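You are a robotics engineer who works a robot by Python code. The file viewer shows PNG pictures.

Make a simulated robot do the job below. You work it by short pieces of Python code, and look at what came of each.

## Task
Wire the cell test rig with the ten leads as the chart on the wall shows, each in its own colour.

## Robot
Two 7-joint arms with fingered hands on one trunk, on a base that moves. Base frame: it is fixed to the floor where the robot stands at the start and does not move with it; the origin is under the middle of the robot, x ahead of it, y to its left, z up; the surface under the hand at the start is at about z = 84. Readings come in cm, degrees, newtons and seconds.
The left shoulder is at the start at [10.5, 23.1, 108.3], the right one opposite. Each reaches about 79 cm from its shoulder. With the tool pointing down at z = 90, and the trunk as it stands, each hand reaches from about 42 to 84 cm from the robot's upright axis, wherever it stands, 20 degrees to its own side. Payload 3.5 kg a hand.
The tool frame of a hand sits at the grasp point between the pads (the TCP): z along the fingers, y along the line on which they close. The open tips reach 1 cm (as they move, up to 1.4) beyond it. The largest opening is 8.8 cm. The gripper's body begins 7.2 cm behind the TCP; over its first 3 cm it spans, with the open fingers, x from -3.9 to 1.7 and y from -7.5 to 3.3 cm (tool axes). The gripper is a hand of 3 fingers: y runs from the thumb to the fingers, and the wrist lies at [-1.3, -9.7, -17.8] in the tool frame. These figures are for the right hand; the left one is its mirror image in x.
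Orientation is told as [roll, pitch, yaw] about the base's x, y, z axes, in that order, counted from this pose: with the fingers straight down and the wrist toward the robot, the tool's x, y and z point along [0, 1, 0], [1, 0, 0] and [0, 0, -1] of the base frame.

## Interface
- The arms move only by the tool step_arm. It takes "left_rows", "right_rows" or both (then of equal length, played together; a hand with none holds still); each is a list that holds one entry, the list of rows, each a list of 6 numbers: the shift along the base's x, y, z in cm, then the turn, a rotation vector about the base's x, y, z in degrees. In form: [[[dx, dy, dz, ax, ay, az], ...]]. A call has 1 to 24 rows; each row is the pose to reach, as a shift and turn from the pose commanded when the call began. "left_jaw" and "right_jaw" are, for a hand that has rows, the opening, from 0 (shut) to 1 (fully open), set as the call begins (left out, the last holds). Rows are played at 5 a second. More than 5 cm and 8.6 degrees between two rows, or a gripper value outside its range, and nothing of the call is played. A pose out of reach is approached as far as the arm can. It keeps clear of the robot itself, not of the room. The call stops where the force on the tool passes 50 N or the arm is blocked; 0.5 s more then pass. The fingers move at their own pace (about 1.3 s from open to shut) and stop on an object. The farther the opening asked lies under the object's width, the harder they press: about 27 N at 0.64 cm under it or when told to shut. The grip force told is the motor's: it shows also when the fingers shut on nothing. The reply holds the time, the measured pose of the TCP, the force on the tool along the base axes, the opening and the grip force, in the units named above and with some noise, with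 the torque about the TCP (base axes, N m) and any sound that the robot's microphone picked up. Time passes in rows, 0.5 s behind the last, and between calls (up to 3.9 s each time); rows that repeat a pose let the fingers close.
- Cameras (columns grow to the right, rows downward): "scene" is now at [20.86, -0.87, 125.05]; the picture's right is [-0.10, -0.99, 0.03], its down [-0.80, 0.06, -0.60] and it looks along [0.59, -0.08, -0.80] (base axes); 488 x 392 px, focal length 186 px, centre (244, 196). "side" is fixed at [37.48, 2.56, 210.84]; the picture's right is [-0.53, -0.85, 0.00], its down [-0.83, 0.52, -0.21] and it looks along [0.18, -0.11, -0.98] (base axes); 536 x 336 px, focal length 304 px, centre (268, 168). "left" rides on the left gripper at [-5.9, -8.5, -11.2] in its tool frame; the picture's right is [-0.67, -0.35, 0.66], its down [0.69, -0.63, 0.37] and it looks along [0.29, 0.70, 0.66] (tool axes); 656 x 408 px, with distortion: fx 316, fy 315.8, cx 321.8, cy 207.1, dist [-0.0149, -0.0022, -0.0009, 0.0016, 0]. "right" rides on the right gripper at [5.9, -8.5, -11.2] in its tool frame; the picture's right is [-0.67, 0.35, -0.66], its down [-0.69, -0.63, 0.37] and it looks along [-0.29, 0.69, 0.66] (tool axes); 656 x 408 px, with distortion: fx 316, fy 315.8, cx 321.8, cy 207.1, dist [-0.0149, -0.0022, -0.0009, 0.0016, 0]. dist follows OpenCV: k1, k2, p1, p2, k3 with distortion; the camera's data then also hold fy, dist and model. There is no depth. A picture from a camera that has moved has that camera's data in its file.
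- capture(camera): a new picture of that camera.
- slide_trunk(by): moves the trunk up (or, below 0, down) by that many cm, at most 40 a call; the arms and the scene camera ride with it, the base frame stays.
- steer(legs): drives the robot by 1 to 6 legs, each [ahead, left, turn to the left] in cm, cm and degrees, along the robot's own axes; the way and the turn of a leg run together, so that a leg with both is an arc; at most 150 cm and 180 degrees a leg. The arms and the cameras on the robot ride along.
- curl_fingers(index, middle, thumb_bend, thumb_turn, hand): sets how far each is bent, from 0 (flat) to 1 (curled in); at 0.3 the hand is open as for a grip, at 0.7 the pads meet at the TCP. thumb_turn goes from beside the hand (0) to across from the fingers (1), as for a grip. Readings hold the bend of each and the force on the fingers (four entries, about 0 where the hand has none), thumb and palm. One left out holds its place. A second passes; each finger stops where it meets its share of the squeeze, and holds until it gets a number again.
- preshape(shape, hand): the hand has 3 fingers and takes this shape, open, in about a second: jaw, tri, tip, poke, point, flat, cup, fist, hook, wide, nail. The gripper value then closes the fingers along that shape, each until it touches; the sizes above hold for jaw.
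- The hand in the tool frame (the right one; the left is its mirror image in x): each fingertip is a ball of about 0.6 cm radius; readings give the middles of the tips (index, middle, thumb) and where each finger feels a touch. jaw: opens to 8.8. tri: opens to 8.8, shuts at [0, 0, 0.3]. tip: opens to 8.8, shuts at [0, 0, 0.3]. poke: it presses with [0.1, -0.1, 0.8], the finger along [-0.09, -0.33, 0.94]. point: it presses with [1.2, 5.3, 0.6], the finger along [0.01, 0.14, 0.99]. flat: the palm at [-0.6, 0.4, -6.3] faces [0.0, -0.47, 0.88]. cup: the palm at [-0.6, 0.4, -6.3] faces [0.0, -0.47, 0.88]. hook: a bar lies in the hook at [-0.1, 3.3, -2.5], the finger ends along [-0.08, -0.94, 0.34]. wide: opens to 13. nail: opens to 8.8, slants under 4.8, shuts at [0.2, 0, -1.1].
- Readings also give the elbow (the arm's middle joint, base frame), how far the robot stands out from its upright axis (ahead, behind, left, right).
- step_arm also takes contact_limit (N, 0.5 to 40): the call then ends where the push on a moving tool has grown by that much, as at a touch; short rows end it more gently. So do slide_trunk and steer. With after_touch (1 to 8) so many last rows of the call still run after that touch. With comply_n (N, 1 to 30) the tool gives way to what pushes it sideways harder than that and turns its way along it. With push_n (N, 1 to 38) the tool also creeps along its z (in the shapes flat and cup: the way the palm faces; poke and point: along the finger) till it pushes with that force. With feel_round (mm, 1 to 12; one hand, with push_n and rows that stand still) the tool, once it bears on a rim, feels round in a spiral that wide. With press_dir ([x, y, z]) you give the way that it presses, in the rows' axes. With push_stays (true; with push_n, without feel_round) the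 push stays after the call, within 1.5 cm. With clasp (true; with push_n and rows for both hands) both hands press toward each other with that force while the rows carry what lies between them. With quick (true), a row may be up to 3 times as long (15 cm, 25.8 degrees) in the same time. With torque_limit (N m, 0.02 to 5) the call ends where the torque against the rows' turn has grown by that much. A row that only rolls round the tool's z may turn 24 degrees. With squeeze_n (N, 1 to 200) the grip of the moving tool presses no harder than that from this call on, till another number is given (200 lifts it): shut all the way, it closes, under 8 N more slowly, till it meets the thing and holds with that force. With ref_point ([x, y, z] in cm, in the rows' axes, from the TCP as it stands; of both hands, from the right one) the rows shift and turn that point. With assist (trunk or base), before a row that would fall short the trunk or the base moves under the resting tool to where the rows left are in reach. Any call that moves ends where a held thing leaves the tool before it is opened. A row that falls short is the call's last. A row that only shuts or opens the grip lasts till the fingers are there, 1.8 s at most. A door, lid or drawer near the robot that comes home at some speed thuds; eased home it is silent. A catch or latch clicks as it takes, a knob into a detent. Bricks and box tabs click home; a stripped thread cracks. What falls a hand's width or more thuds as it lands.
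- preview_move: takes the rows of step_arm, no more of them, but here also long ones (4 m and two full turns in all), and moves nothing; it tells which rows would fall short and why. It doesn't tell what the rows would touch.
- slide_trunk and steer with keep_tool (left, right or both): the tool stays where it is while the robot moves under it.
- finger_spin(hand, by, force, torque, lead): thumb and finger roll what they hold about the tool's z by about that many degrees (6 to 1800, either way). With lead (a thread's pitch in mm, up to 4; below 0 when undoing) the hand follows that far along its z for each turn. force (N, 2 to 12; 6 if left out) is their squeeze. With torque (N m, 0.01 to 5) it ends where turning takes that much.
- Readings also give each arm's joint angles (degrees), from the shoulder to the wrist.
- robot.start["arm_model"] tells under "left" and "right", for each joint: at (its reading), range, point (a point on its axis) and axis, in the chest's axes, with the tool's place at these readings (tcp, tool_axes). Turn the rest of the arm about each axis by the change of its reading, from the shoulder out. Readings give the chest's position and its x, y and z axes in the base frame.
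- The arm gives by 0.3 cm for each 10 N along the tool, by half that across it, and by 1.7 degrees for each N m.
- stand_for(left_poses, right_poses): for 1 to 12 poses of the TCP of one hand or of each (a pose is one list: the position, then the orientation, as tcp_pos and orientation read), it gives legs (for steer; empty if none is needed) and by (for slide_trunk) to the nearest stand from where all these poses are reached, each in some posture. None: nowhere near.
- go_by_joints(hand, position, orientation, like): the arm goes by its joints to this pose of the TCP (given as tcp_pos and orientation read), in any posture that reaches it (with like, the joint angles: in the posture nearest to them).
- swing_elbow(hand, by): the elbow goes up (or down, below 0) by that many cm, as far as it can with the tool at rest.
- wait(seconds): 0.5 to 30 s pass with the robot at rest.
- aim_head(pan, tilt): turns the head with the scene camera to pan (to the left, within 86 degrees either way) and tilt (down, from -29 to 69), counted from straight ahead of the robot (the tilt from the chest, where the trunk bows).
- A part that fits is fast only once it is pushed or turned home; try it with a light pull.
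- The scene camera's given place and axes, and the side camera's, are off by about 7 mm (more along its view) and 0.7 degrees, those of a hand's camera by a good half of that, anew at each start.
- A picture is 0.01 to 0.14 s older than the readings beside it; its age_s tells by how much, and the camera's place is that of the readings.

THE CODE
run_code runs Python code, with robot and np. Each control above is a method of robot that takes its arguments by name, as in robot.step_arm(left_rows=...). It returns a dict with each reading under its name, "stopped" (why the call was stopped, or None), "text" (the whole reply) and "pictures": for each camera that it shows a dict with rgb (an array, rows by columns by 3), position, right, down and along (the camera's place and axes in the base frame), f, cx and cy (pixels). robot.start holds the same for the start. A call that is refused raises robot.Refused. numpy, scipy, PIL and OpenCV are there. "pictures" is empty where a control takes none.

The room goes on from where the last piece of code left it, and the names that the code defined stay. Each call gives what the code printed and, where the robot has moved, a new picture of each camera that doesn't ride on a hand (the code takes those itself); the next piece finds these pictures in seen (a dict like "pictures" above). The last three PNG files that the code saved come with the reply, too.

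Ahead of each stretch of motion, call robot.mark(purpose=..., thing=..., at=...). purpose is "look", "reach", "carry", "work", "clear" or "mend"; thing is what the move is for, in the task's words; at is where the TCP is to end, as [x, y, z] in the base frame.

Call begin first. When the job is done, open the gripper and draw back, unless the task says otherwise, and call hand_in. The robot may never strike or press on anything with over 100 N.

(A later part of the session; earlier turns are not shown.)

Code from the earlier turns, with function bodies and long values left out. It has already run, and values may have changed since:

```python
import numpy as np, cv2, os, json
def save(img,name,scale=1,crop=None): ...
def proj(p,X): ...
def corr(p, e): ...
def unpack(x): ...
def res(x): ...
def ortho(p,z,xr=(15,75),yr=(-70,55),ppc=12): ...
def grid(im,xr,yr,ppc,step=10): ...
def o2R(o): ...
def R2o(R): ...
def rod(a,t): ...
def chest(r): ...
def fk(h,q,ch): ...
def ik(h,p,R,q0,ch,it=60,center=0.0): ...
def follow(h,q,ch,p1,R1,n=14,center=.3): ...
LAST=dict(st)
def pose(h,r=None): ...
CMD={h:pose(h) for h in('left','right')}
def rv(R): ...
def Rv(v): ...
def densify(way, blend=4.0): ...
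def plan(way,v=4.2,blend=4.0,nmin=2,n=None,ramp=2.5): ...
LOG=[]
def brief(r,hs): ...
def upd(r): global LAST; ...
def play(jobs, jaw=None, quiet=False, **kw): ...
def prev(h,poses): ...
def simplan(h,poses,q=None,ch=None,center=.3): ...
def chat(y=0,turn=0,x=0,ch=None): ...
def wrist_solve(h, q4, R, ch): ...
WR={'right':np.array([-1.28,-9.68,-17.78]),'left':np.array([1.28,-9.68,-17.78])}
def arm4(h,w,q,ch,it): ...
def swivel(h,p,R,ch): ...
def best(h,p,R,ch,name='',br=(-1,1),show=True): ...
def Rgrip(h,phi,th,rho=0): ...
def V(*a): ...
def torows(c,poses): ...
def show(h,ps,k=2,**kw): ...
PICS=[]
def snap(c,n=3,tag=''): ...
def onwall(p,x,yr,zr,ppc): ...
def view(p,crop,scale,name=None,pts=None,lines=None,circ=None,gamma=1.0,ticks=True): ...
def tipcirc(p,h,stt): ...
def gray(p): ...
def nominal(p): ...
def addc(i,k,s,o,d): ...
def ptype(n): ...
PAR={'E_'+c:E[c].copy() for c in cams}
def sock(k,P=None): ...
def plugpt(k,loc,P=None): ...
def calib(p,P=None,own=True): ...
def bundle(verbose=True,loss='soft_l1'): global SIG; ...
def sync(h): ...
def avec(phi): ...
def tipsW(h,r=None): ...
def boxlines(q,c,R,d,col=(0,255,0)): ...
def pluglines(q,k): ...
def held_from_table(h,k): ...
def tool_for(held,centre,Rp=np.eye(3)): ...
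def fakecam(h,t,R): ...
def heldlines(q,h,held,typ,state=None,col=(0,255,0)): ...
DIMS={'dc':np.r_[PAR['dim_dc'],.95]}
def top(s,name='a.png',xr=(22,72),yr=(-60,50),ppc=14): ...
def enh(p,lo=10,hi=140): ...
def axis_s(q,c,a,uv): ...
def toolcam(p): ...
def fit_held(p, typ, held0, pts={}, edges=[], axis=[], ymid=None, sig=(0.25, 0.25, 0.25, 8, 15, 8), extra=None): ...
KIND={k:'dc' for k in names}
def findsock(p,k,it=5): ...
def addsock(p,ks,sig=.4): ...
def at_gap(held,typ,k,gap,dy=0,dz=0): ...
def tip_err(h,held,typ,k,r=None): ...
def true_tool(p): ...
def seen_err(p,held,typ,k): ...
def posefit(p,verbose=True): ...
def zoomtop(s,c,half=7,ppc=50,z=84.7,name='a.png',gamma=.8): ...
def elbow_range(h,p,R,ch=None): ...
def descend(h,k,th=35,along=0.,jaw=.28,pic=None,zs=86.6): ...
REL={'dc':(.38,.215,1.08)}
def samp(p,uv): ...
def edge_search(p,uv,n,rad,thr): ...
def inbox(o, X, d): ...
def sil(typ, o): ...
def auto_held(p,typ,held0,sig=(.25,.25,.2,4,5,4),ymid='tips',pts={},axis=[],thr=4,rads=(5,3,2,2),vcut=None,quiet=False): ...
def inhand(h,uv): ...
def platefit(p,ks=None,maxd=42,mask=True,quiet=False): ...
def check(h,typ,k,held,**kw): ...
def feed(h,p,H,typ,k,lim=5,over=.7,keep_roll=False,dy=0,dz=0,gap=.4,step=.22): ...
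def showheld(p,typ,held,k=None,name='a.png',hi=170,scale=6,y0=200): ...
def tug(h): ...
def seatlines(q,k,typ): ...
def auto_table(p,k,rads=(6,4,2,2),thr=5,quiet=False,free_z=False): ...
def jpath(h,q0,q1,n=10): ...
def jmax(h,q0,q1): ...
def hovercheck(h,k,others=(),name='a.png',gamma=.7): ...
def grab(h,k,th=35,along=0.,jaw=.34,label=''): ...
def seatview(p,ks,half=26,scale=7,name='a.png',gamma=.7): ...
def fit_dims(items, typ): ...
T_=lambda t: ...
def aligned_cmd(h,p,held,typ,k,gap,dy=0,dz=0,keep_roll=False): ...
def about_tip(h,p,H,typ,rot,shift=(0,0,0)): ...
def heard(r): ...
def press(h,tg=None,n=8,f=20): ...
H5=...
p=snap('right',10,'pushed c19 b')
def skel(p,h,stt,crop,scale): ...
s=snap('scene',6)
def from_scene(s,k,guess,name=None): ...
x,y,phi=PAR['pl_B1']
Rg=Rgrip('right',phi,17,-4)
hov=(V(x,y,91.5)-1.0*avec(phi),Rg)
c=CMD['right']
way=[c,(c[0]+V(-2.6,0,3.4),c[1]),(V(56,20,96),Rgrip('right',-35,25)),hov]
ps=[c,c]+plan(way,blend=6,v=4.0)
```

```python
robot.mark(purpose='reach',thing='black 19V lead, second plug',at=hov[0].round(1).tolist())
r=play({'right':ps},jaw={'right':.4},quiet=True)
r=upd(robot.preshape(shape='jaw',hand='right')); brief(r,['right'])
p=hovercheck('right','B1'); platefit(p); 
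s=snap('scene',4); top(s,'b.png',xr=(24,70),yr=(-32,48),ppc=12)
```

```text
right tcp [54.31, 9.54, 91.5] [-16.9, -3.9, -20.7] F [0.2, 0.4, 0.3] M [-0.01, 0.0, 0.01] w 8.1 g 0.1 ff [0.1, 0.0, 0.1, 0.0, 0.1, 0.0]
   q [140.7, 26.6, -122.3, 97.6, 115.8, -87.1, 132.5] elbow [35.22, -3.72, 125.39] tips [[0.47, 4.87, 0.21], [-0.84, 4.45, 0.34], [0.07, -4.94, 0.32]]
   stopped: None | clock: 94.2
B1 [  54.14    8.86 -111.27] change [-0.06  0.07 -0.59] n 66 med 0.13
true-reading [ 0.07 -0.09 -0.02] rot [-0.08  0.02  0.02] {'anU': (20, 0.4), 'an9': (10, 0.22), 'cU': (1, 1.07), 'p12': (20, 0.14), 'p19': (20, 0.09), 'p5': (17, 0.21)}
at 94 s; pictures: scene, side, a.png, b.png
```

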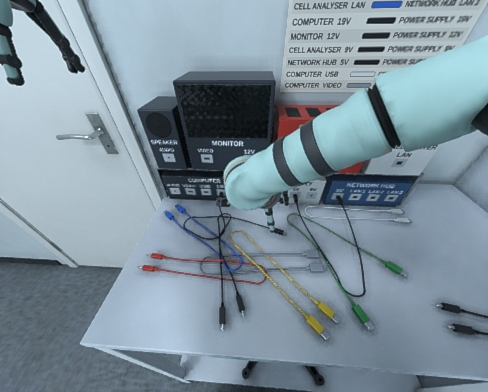

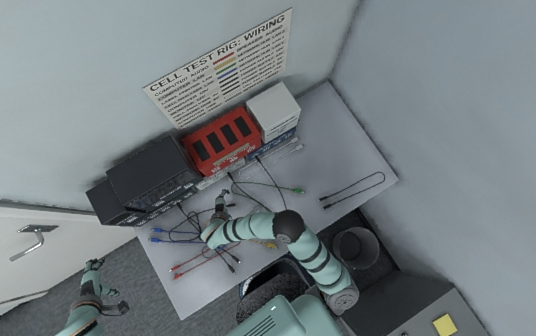

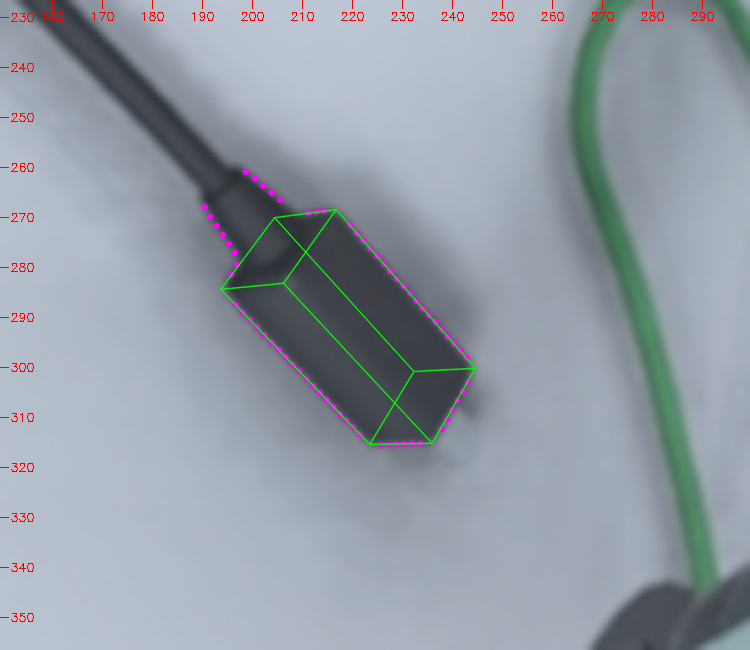

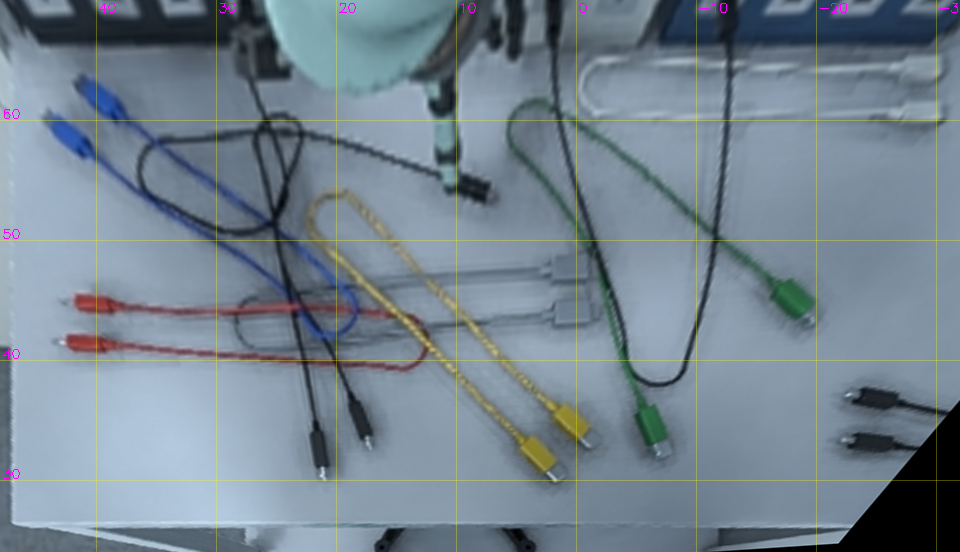

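```python
def grabj(h,k,th=17,rho=-4,along=-.5,jaw=.3,label='',f=4,zs=87.0,hi=170):
    typ=ptype(k); x,y,phi=PAR['pl_'+k]; R=Rgrip(h,phi,th,rho); g=V(x,y,0)+along*avec(phi)+R[:,1]*[1,1,0]*.08
    robot.mark(purpose='reach',thing=label,at=[round(g[0],1),round(g[1],1),85.2])
    ps=plan([CMD[h],(g+[0,0,zs],R),(g+[0,0,84.8],R)],blend=1.5,v=0.55,ramp=1)
    r=play({h:ps},jaw={h:jaw},contact_limit=2.5,quiet=True); print('aim',g[:2],'tips z',tipsW(h)[:,2])
    if abs(tipsW(h)[:,2].min()-84.78)>.35: print('!! unexpected height'); return None,None
    c=CMD[h]; kw=dict(push_n=f,press_dir=[0,0,-1]) if f else {}
    r=play({h:[c]*4},jaw={h:0},**kw); print(r.get(h+'_touch'))
    p=snap(h,8,'closed '+k); tp=np.array(LAST[h+'_fingertips'])
    H=auto_held(p,typ,held_from_table(h,k),sig=(.3,.25,.2,2,2,3),rads=(6,4,3,2,2),ymid=(tp[0]*.65+tp[1]*.35+tp[2])/2)
    print('tips in plug',((tp-H[0])@H[1]).round(2).tolist()); showheld(p,typ,H,scale=5,y0=220,hi=hi); return p,H
p,H=grabj('right','B1',label='black 19V lead, second plug')
```

```text
right tcp [54.23, 9.18, 85.25] [-17.2, -3.8, -21.2] F [-0.6, 0.7, -0.3] M [0.01, -0.01, -0.02] w 2.45 g 0.1 ff [0.0, 0.0, 0.1, 0.0, 0.0, 0.0]
   q [134.5, 22.5, -125.1, 97.0, 109.5, -83.7, 138.1] elbow [36.9, -2.63, 121.84] tips [[0.57, 1.84, 0.38], [-0.91, 1.83, 0.5], [-0.02, -2.03, 0.33]]
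   stopped: stopped in row 14 (right hand): the force on the tool changed by as much as was asked; the commanded pose now lies on the row's line, as far along as the tool got | clock: 97.8 | right joints allow a turn about the tool's z of: [20.0, -170.0] | stopped in row 14 (right hand): the force on the tool changed by as much as was asked; the commanded pose now lies on the row's line, as far along as the tool got
aim [54.39  9.3 ] tips z [84.84 85.16 84.81]
right tcp [54.24, 9.15, 85.09] [-17.1, -4.0, -21.3] F [-0.7, -1.4, 4.1] M [-0.03, -0.03, -0.02] w 0.53 g 27.1 ff [20.7, 9.7, 0.1, 0.0, 27.9, 0.0]
   q [134.3, 22.3, -125.2, 96.8, 109.3, -83.6, 138.2] elbow [37.22, -2.37, 121.96] tips [[0.49, 0.89, 0.28], [-0.75, 0.82, 0.35], [0.18, -1.0, 0.25]]
   stopped: None | clock: 100.2 | right joints allow a turn about the tool's z of: [20.0, -170.0]
[[0.54, 0.68, 0.45], [-0.88, 0.52, 0.28], [0.08, -0.7, 0.28]]
held change [-0.14 -0.07 -0.09  0.21  0.27 -2.02] +- [0.06 0.05 0.06 1.92 1.65 1.9 ] tip sd [0.1  0.09] n 22 med res 0.47
tips in plug [[-0.59, 0.96, 0.09], [0.62, 0.91, 0.38], [-0.23, -0.93, 0.08]]
at 100 s; pictures: scene, side, a.png
```

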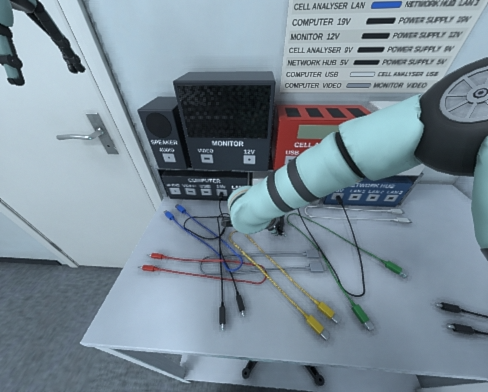

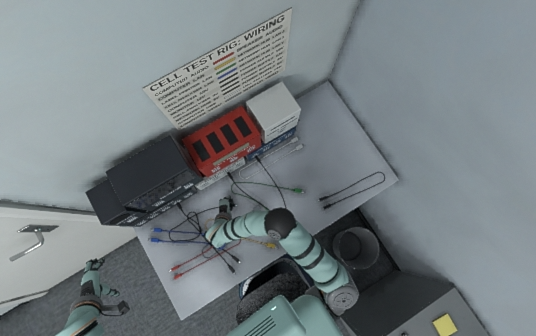

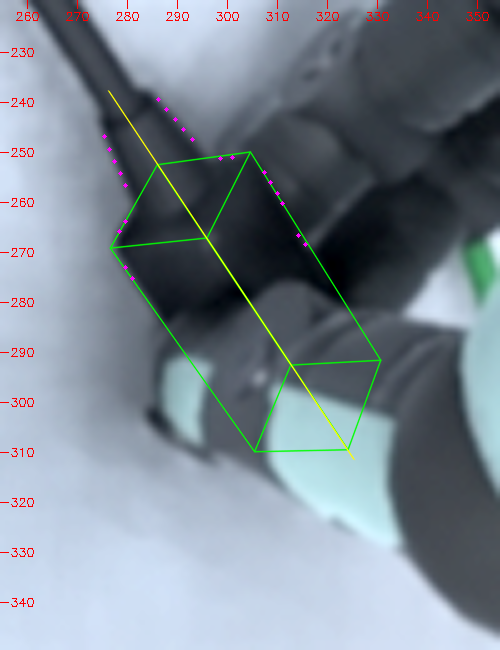

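```python
def ymidj(h,stt=None):
    tp=np.array((stt or LAST)[h+'_fingertips']); return (tp[0]*.65+tp[1]*.35+tp[2])/2
def checkj(h,typ,k,held,n=10,hi=170,scale=5,**kw):
    p=snap(h,n,'pre '+k); platefit(p); kw.setdefault('sig',(.2,.15,.15,5,4,3)); kw.setdefault('rads',(5,3,2,2)); kw.setdefault('thr',2.5)
    H=auto_held(p,typ,held,ymid=ymidj(h),**kw); print('tip error, turn',seen_err(p,H,typ,k),'tips in plug',((np.array(LAST[h+'_fingertips'])-H[0])@H[1]).round(2).tolist())
    x0=255 if h=='right' else 289
    save(np.hstack([showheld(p,typ,H,k,hi=hi,scale=scale,name=None,y0=215),view(enh(p,10,hi),(x0,215,x0+100,350),scale)]),'a.png'); return p,H
pre=at_gap(H,'dc','p19',.9); c=CMD['right']
way=[c,(c[0]+V(0,.5,6),Rgrip('right',-104,17,-4)),(V(54,11,93.5),Rgrip('right',-45,17,-4)),(V(58,8.8,91),pre[1]),(pre[0]+V(-1.5,0,.4),pre[1]),pre]
ps=plan(way,blend=6,v=4.0); ps+=[ps[-1]]; print(len(ps))
robot.mark(purpose='carry',thing='black lead to power supply 19V',at=pre[0].round(1).tolist())
r=play({'right':ps})
p,H1=checkj('right','dc','p19',H)
```

```text
20
right tcp [62.79, 8.23, 88.31] [-17.0, -3.9, 92.0] F [0.1, 0.8, 0.4] M [-0.02, 0.01, -0.03] w 0.53 g 27.0 ff [16.9, 9.6, 0.1, 0.0, 26.5, 0.0]
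   q [101.5, 53.1, -88.3, 80.2, 138.7, -46.7, -52.6] elbow [37.76, -21.29, 110.75] tips [[0.49, 0.89, 0.28], [-0.75, 0.82, 0.35], [0.18, -1.0, 0.25]]
   stopped: None | clock: 104.4 | right joints allow a turn about the tool's z of: [30.0, -200.0]
true-reading [ 0.05 -0.02  0.17] rot [-0.16 -0.14 -0.03] {'monV': (20, 0.31), 'mon12': (20, 0.44), 'cV': (20, 0.29), 'cU': (16, 0.31), 'c19': (17, 0.47), 'cL': (1, 0.08), 'p19': (7, 0.32), 'p5': (5, 0.64)}
held change [-0.   -0.02 -0.04 -1.57 -1.   -1.18] +- [0.05 0.05 0.05 3.74 2.36 2.36] tip sd [0.11 0.12] n 21 med res 0.5
tip error, turn (array([-1.  , -0.13, -0.08]), array([-1.67, -0.62, -1.25])) tips in plug [[-0.6, 0.96, 0.16], [0.61, 0.93, 0.44], [-0.21, -0.91, 0.1]]
at 105 s; pictures: scene, side, a.png
```

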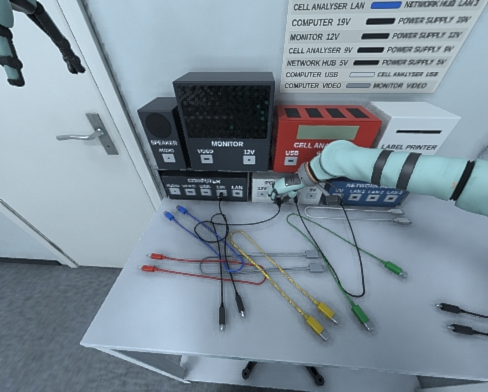

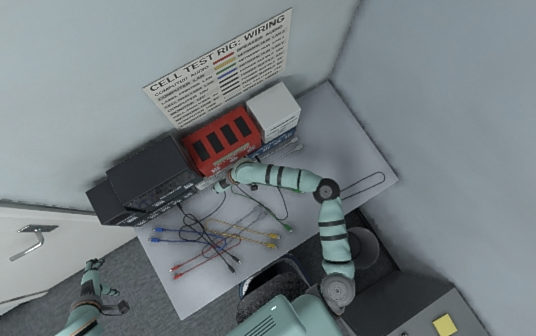

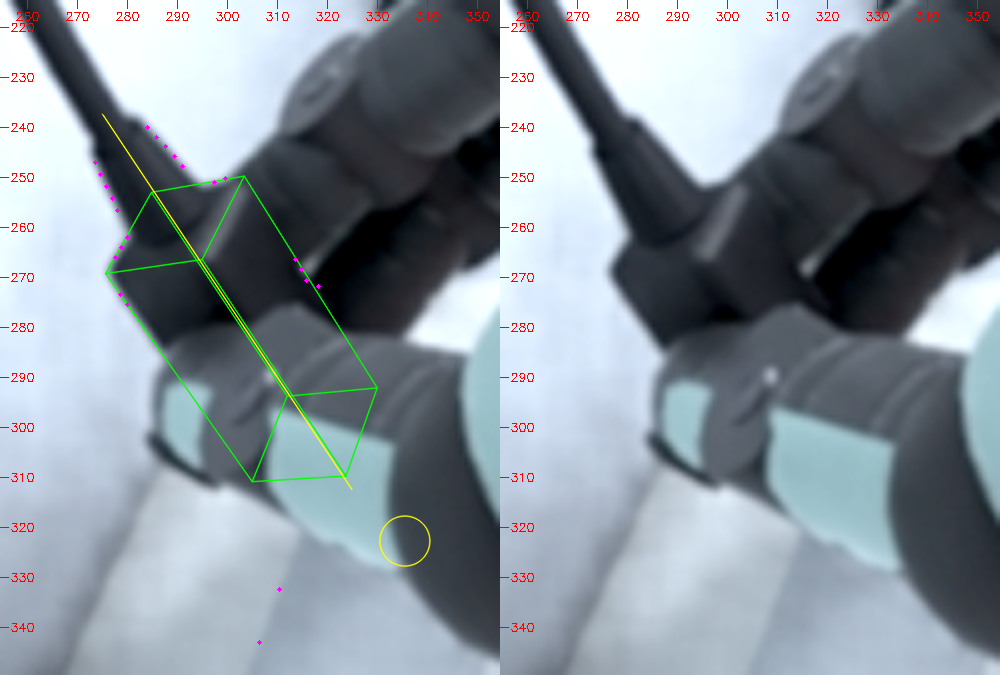

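```python
robot.mark(purpose='work',thing='black lead into power supply 19V',at=[64.7,8.3,88.4])
r=feed('right',p,H1,'dc','p19',keep_roll=True,gap=.35,over=.8,dy=.05); print('tip at touch',tip_err('right',H1,'dc','p19')[0]+true_tool(p)[0]-pose('right',p['state'])[0])
r=press('right',n=7,f=21)
p,H2=checkj('right','dc','p19',H1,sig=(.4,.15,.15,5,4,3),rads=(7,4,2,2),scale=4)
```

```text
right tcp [63.94, 8.3, 88.47] [-16.3, -3.7, 93.1] F [-0.9, 2.4, 0.6] M [-0.02, -0.04, 0.0] w 0.53 g 26.9 ff [17.7, 9.9, 0.0, 0.0, 26.5, 0.0]
   q [100.4, 50.5, -86.0, 74.5, 141.8, -51.6, -55.1] elbow [38.3, -20.5, 110.12] tips [[0.49, 0.89, 0.28], [-0.84, 0.93, 0.32], [0.18, -1.0, 0.25]]
   stopped: stopped in row 6 (right hand): the force on the tool changed by as much as was asked; the commanded pose now lies on the row's line, as far along as the tool got | clock: 106.5 | right joints allow a turn about the tool's z of: [30.0, -60.0] | stopped in row 6 (right hand): the force on the tool changed by as much as was asked; the commanded pose now lies on the row's line, as far along as the tool got
tip at touch [ 0.14 -0.01  0.06]
right tcp [64.68, 8.29, 88.69] [-16.2, -3.6, 93.3] F [-8.7, -0.6, 0.5] M [-0.01, 0.03, 0.04] w 0.45 g 27.1 ff [18.0, 8.2, 0.0, 0.0, 26.4, 0.0]
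   q [99.9, 48.5, -84.9, 70.3, 143.3, -54.2, -56.3] elbow [38.64, -19.5, 109.54] tips [[0.66, 0.89, 0.26], [-0.97, 0.89, 0.38], [0.25, -0.93, 0.18]]
   stopped: None | clock: 108.3 | right joints allow a turn about the tool's z of: [30.0, -50.0] | the right wrist leant on something, up to 18 N | heard: snap
went 0.74
true-reading [-0.1   0.01  0.06] rot [-0.06 -0.06 -0.03] {'monV': (20, 0.27), 'mon12': (20, 0.4), 'cV': (20, 0.32), 'cU': (16, 0.25), 'c19': (17, 0.49), 'cL': (16, 0.32), 'p19': (5, 0.54), 'p5': (6, 0.22)}
held change [-0.16  0.02 -0.04 -2.45  2.04 -2.32] +- [0.05 0.05 0.05 3.55 2.13 2.44] tip sd [0.11 0.1 ] n 25 med res 0.34
tip error, turn (array([ 0.57, -0.05,  0.05]), array([-4.35,  2.12, -2.17])) tips in plug [[-0.65, 0.9, 0.19], [0.93, 1.0, 0.59], [-0.11, -0.89, 0.15]]
at 108 s; pictures: scene, side, a.png
```

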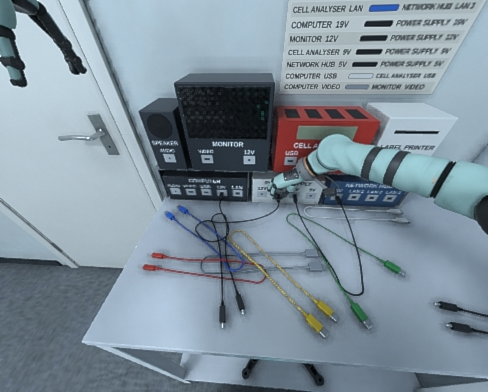

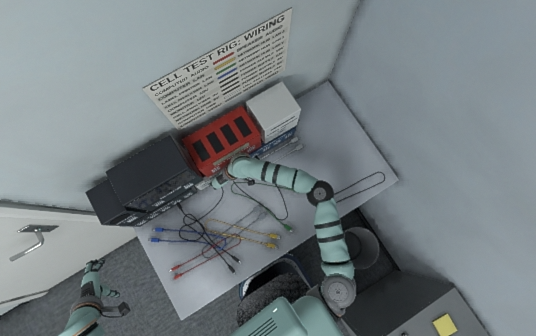

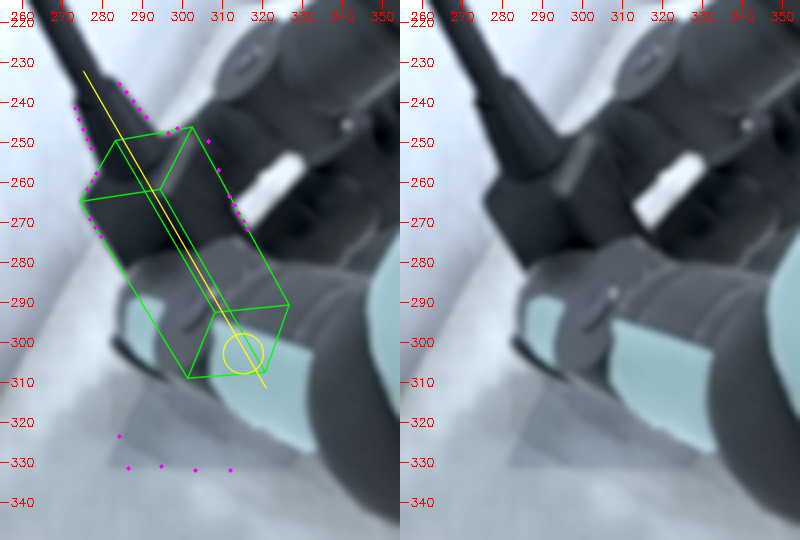

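```python
t,R=true_tool(p); stt=p['state']; _,_,pts,axs=fk('right',stt['right_joint angles'],chest(stt))
print('wrist centre',t+R@WR['right'],'j6 axis',axs[5],'forearm',axs[4],'flange',t+R@V(-1.27,-6.37,-13.39),'face',sock('p19')[0])
for tag in('pushed c19 b','h5 push','in p5 c'):
    pp=T_(tag); t_,R_=true_tool(pp); print(tag,t_+R_@WR['right'],t_+R_@V(-1.27,-6.37,-13.39))
pp=[q for q in PICS if q['tag']=='pre h5'][-2]; t_,R_=true_tool(pp); print(R2o(R_),t_+R_@WR['right'],t_+R_@V(-1.27,-6.37,-13.39),[('leant' in L['text']) for L in LOG].count(True))
r=tug('right'); print(r['text'].split('head pan')[1])
s=snap('scene',6); top(s,'b.png',xr=(24,70),yr=(-32,48),ppc=18)
```

```text
wrist centre [ 61.46  -2.63 105.56] j6 axis [ 0.71 -0.19 -0.68] forearm [ 0.73  0.66 -0.16] flange [ 62.47   1.   101.55] face 66.22288073431336
pushed c19 b [ 58.05  17.2  104.81] [ 60.13  20.5  100.92]
h5 push [ 58.31 -20.55 104.28] [ 60.31 -17.02 100.57]
in p5 c [ 56.08 -11.18 100.88] [58.37 -6.83 98.41]
[-22.77  -1.06  94.5 ] [ 60.3  -20.36 105.44] [ 61.72 -16.85 101.45] 1
pull [5.2, -2.7, -0.6] moved -0.19 []
, tilt: [3.9, 26.9]
at 110 s; pictures: scene, side, b.png
```

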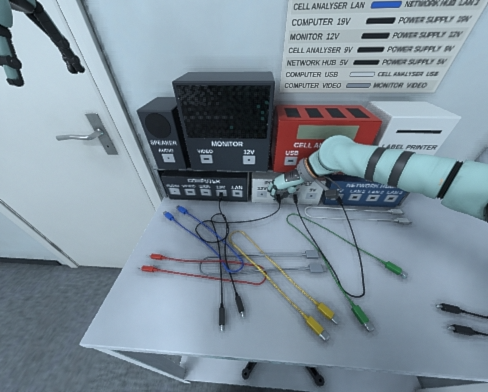

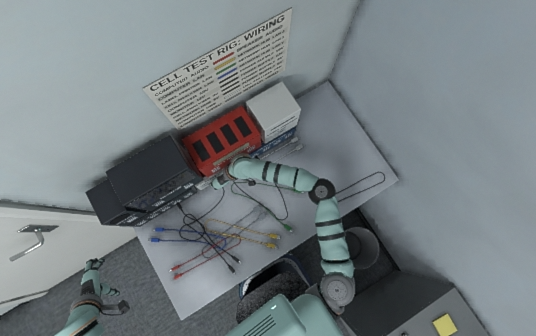

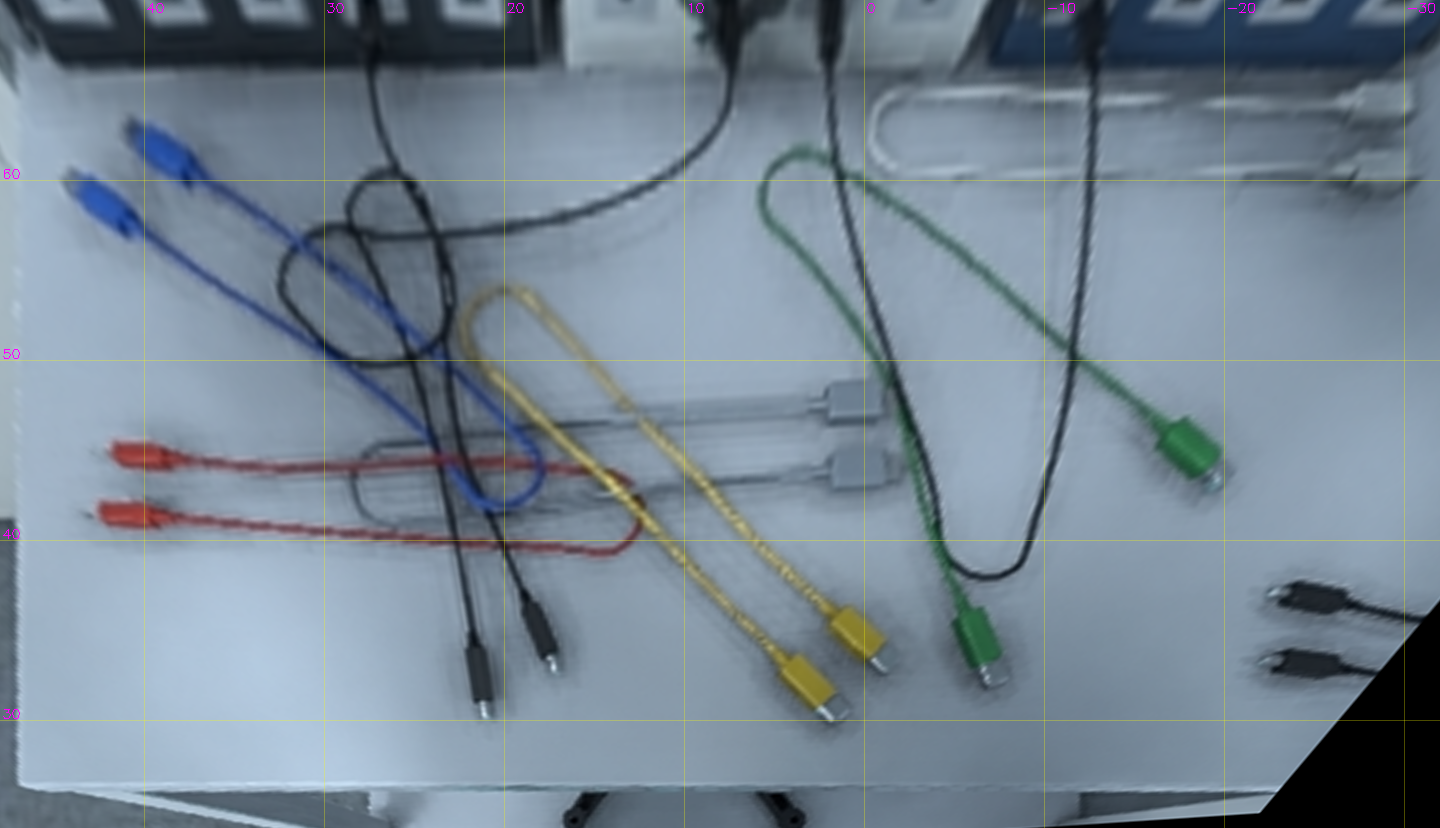

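```python
MISHAPS=['right wrist leant on the cell analyser front, up to 18 N, while seating the 19V plug in the power supply']
c=CMD['right']; tg=(V(50,6,97),Rgrip('right',25,22))
robot.mark(purpose='clear',thing='black lead at power supply 19V',at=tg[0].tolist())
way=[c,(c[0]+V(-2.8,0,3.0),c[1]),tg]
ps=[c,c]+plan(way,blend=4,v=3.8)
r=play({'right':ps},jaw={'right':.32},quiet=True)
p=snap('right',16,'pile2'); platefit(p,quiet=True); q=calib(p); u=proj(q,[[50,25,84.5],[60,25,84.5],[40,20,84.5],[45,40,84.5],[45,5,84.5]]); print(u)
view(p,(40,10,340,250),5,'a.png',gamma=.7,ticks=False)
```

```text
[[301.84 205.44]
 [318.33 284.83]
 [254.54 118.53]
 [346.64 150.97]
 [111.93 203.45]]
at 114 s; pictures: scene, side, a.png
```

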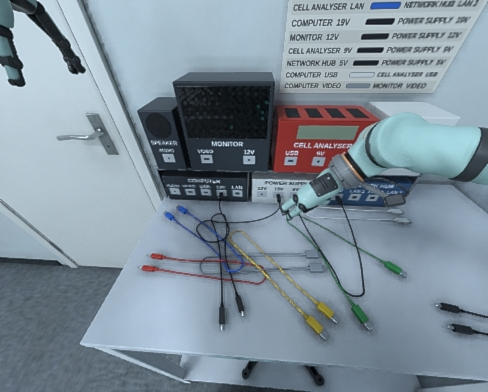

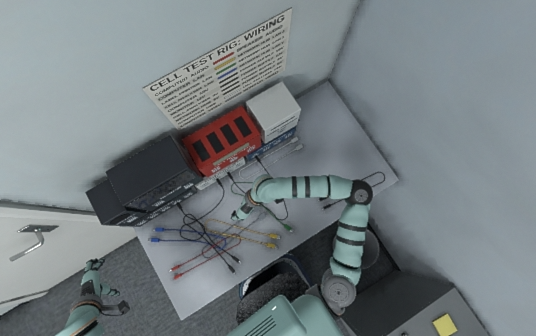

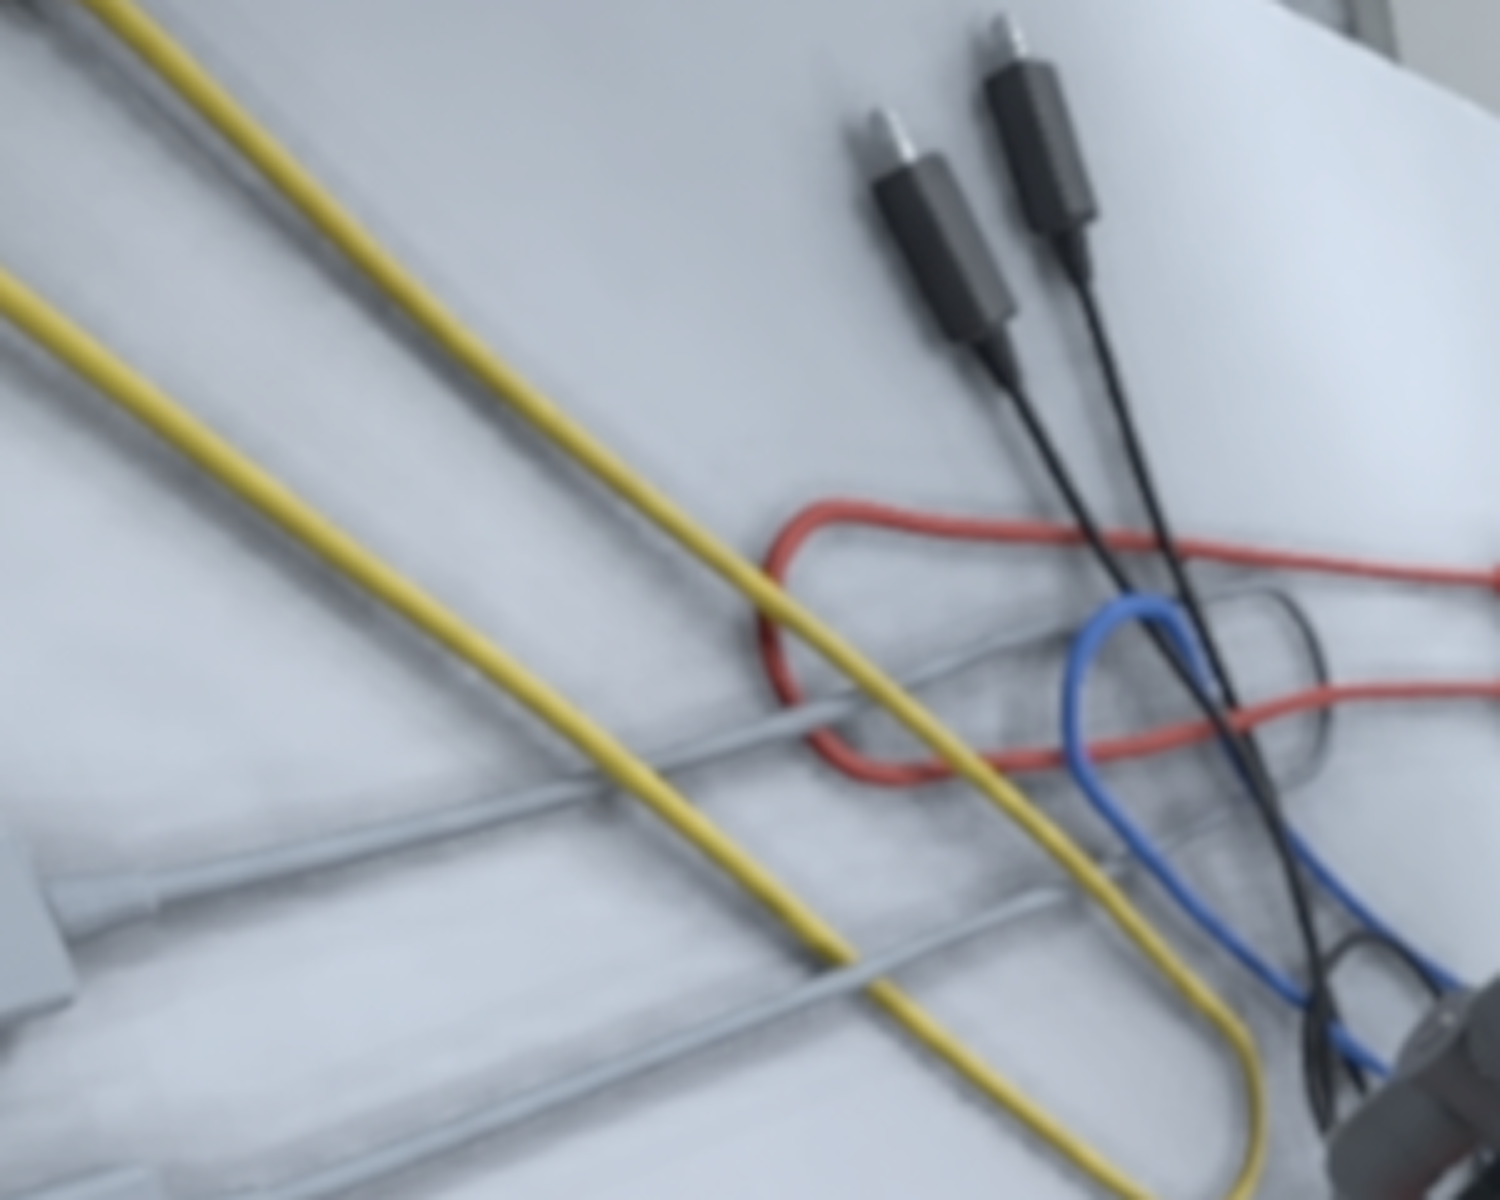

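```python
DIMS.update({'usb':V(2.8,1.6,.95,1.1),'lan':V(2.8,1.55,1.35,1.2),'hdmi':V(2.8,2.0,1.05,1.0),'aud':V(2.8,1.0,1.0,1.3)})
for t_ in('usb','lan','hdmi','aud'): REL[t_]=REL['dc']; PAR['dim_'+t_]=DIMS[t_][:3].copy()
def plugview(p,k,half=45,scale=5,gamma=.9,lines=True):
    q=calib(p); typ=ptype(k); c=plugpt(k,(0,0,0)); u=proj(q,c)[0].astype(int); Hh,Ww=p['rgb'].shape[:2]
    x0,y0=np.clip(u[0]-half,0,Ww-2*half),np.clip(u[1]-half,0,Hh-2*half); a=avec(PAR['pl_'+k][2]); d=DIMS[typ]; uv=proj(q,[c-a*(d[0]/2+REL[typ][2]),c+a*(d[0]/2+d[3])])
    return view(p,(x0,y0,x0+2*half,y0+2*half),scale,gamma=gamma,lines=pluglines(q,k)+[(uv[0],uv[1],(255,255,0))] if lines else None)
ph=T_('hover C1'); pa=T_('after p5'); pb=T_('pile')
PAR['pl_white2']=V(60.4,-28.4,-90); PAR['pl_white1']=V(64.1,-28.4,-90); PAR['pl_grey1']=V(47.6,.6,-88); PAR['pl_grey2']=V(44,.4,-88)
for k in('white1','white2'): auto_table(ph,k,thr=3)
for k in('grey1','grey2'): auto_table(pb,k,thr=3)
save(np.vstack([np.hstack([plugview(ph,'white2',50,5),plugview(ph,'white2',50,5,lines=False)]),np.hstack([plugview(pb,'grey2',50,5),plugview(pb,'grey2',50,5,lines=False)])]),'a.png')
```

```text
white1 [ 64.36 -28.35 -84.33] change [0.26 0.05 5.67] n 52 med 0.76
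white2 [ 60.58 -28.3  -87.68] change [0.18 0.1  2.32] n 59 med 0.96
grey1 [ 47.43   0.58 -92.28] change [-0.17 -0.02 -4.28] n 61 med 0.83
grey2 [ 43.88   0.35 -97.03] change [-0.12 -0.05 -9.03] n 64 med 0.93
at 114 s; pictures: a.png
```

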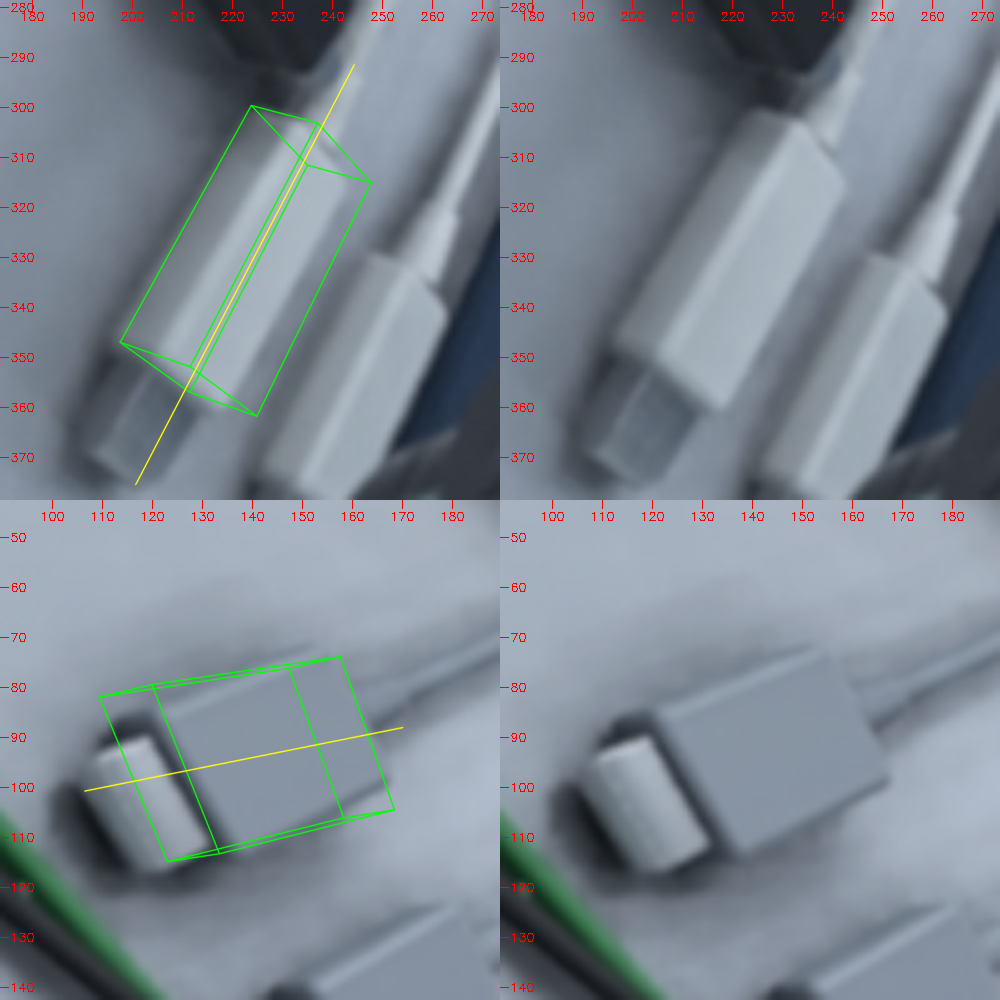

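```python
import inspect
names=['Rgrip','pose','plan','play','prev','show','snap','view','top','zoomtop','plugview','pluglines','seatview','platefit','true_tool','seen_err','tip_err','from_scene','auto_table','hovercheck','held_from_table','auto_held','fit_held','fit_dims','showheld','check','checkj','ymidj','tool_for','at_gap','aligned_cmd','feed','about_tip','press','tug','heard','grab','grabj','descend','tipsW','sync','swivel','best','jmax','simplan','onplane','proj','addsock','addc','bundle','calib']
print(DIMS,REL,KIND)
s=snap('scene',6,'ctx'); sd=snap('side',6,'ctx side'); pr=snap('right',8,'ctx right')
top(s,'a.png'); top(sd,'b.png'); save(view(pr,(0,0,656,408),2,gamma=.8),'c.png')
print(LAST['text'])
```

```text
{'dc': array([2.8 , 1.05, 1.05, 0.82]), 'usb': array([2.8 , 1.6 , 0.95, 1.1 ]), 'lan': array([2.8 , 1.55, 1.35, 1.2 ]), 'hdmi': array([2.8 , 2.  , 1.05, 1.  ]), 'aud': array([2.8, 1. , 1. , 1.3])} {'dc': (0.38, 0.215, 1.08), 'usb': (0.38, 0.215, 1.08), 'lan': (0.38, 0.215, 1.08), 'hdmi': (0.38, 0.215, 1.08), 'aud': (0.38, 0.215, 1.08)} {'spk': 'aud', 'monV': 'hdmi', 'mon12': 'dc', 'anU': 'usb', 'an9': 'dc', 'anL': 'lan', 'prL': 'lan', 'cA': 'aud', 'cV': 'hdmi', 'cU': 'usb', 'c19': 'dc', 'cL': 'lan', 'p12': 'dc', 'p19': 'dc', 'p5': 'dc', 'p9': 'dc', 'h5': 'dc', 'h1': 'lan', 'h2': 'lan', 'h3': 'lan'}
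clock: 114.3
left_tcp_pos: [49.81, 44.95, 123.44]
left_orientation: [-0.1, 0.0, 0.1]
left_wrist_force: [0.7, 0.5, 0.0]
left_moment: [-0.02, 0.04, 0.03]
left_gripper_width: 8.78
left_gripper_force: 0.1
left_shape: jaw
left_bend: [0.3, 0.3, 0.3, 0.97]
left_finger forces: [0.0, 0.0, 0.0, 0.0, 0.0, 0.0]
left_fingertips: [[-0.49, 4.86, 0.22], [0.94, 4.98, 0.31], [-0.03, -4.95, 0.09]]
left_joint angles: [121.6, 83.7, -52.8, 92.2, 140.2, -131.1, 86.0]
left_elbow: [25.17, 61.03, 121.62]
right_tcp_pos: [49.84, 6.14, 97.09]
right_orientation: [-21.9, -0.1, 115.1]
right_wrist_force: [0.0, 0.7, -0.2]
right_moment: [0.02, 0.05, 0.04]
right_gripper_width: 2.82
right_gripper_force: 0.1
right_shape: jaw
right_bend: [0.57, 0.57, 0.56, 1.0]
right_finger forces: [0.0, 0.0, 0.0, 0.1, 0.0, 0.1]
right_fingertips: [[0.5, 2.04, 0.4], [-1.0, 1.98, 0.33], [0.0, -2.12, 0.25]]
right_joint angles: [106.7, 71.6, -81.0, 109.2, 144.7, -58.7, -56.6]
right_elbow: [31.73, -28.46, 115.63]
right joints allow a turn about the tool's z of: [30.0, -210.0]
trunk travel left (down, up): [-15.1, 30.3]
robot x, y, heading: [0.28, 14.53, 0.2]
stands out: [56.3, 26.4, 53.0, 50.2]
chest position: [4.64, 14.92, 106.82]
chest axes: [[0.9699, 0.0012, -0.2433], [-0.0013, 1.0, -0.0003], [0.2433, 0.0007, 0.9699]]
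head pan, tilt: [3.9, 26.9]
at 114 s; pictures: a.png, b.png, c.png
```

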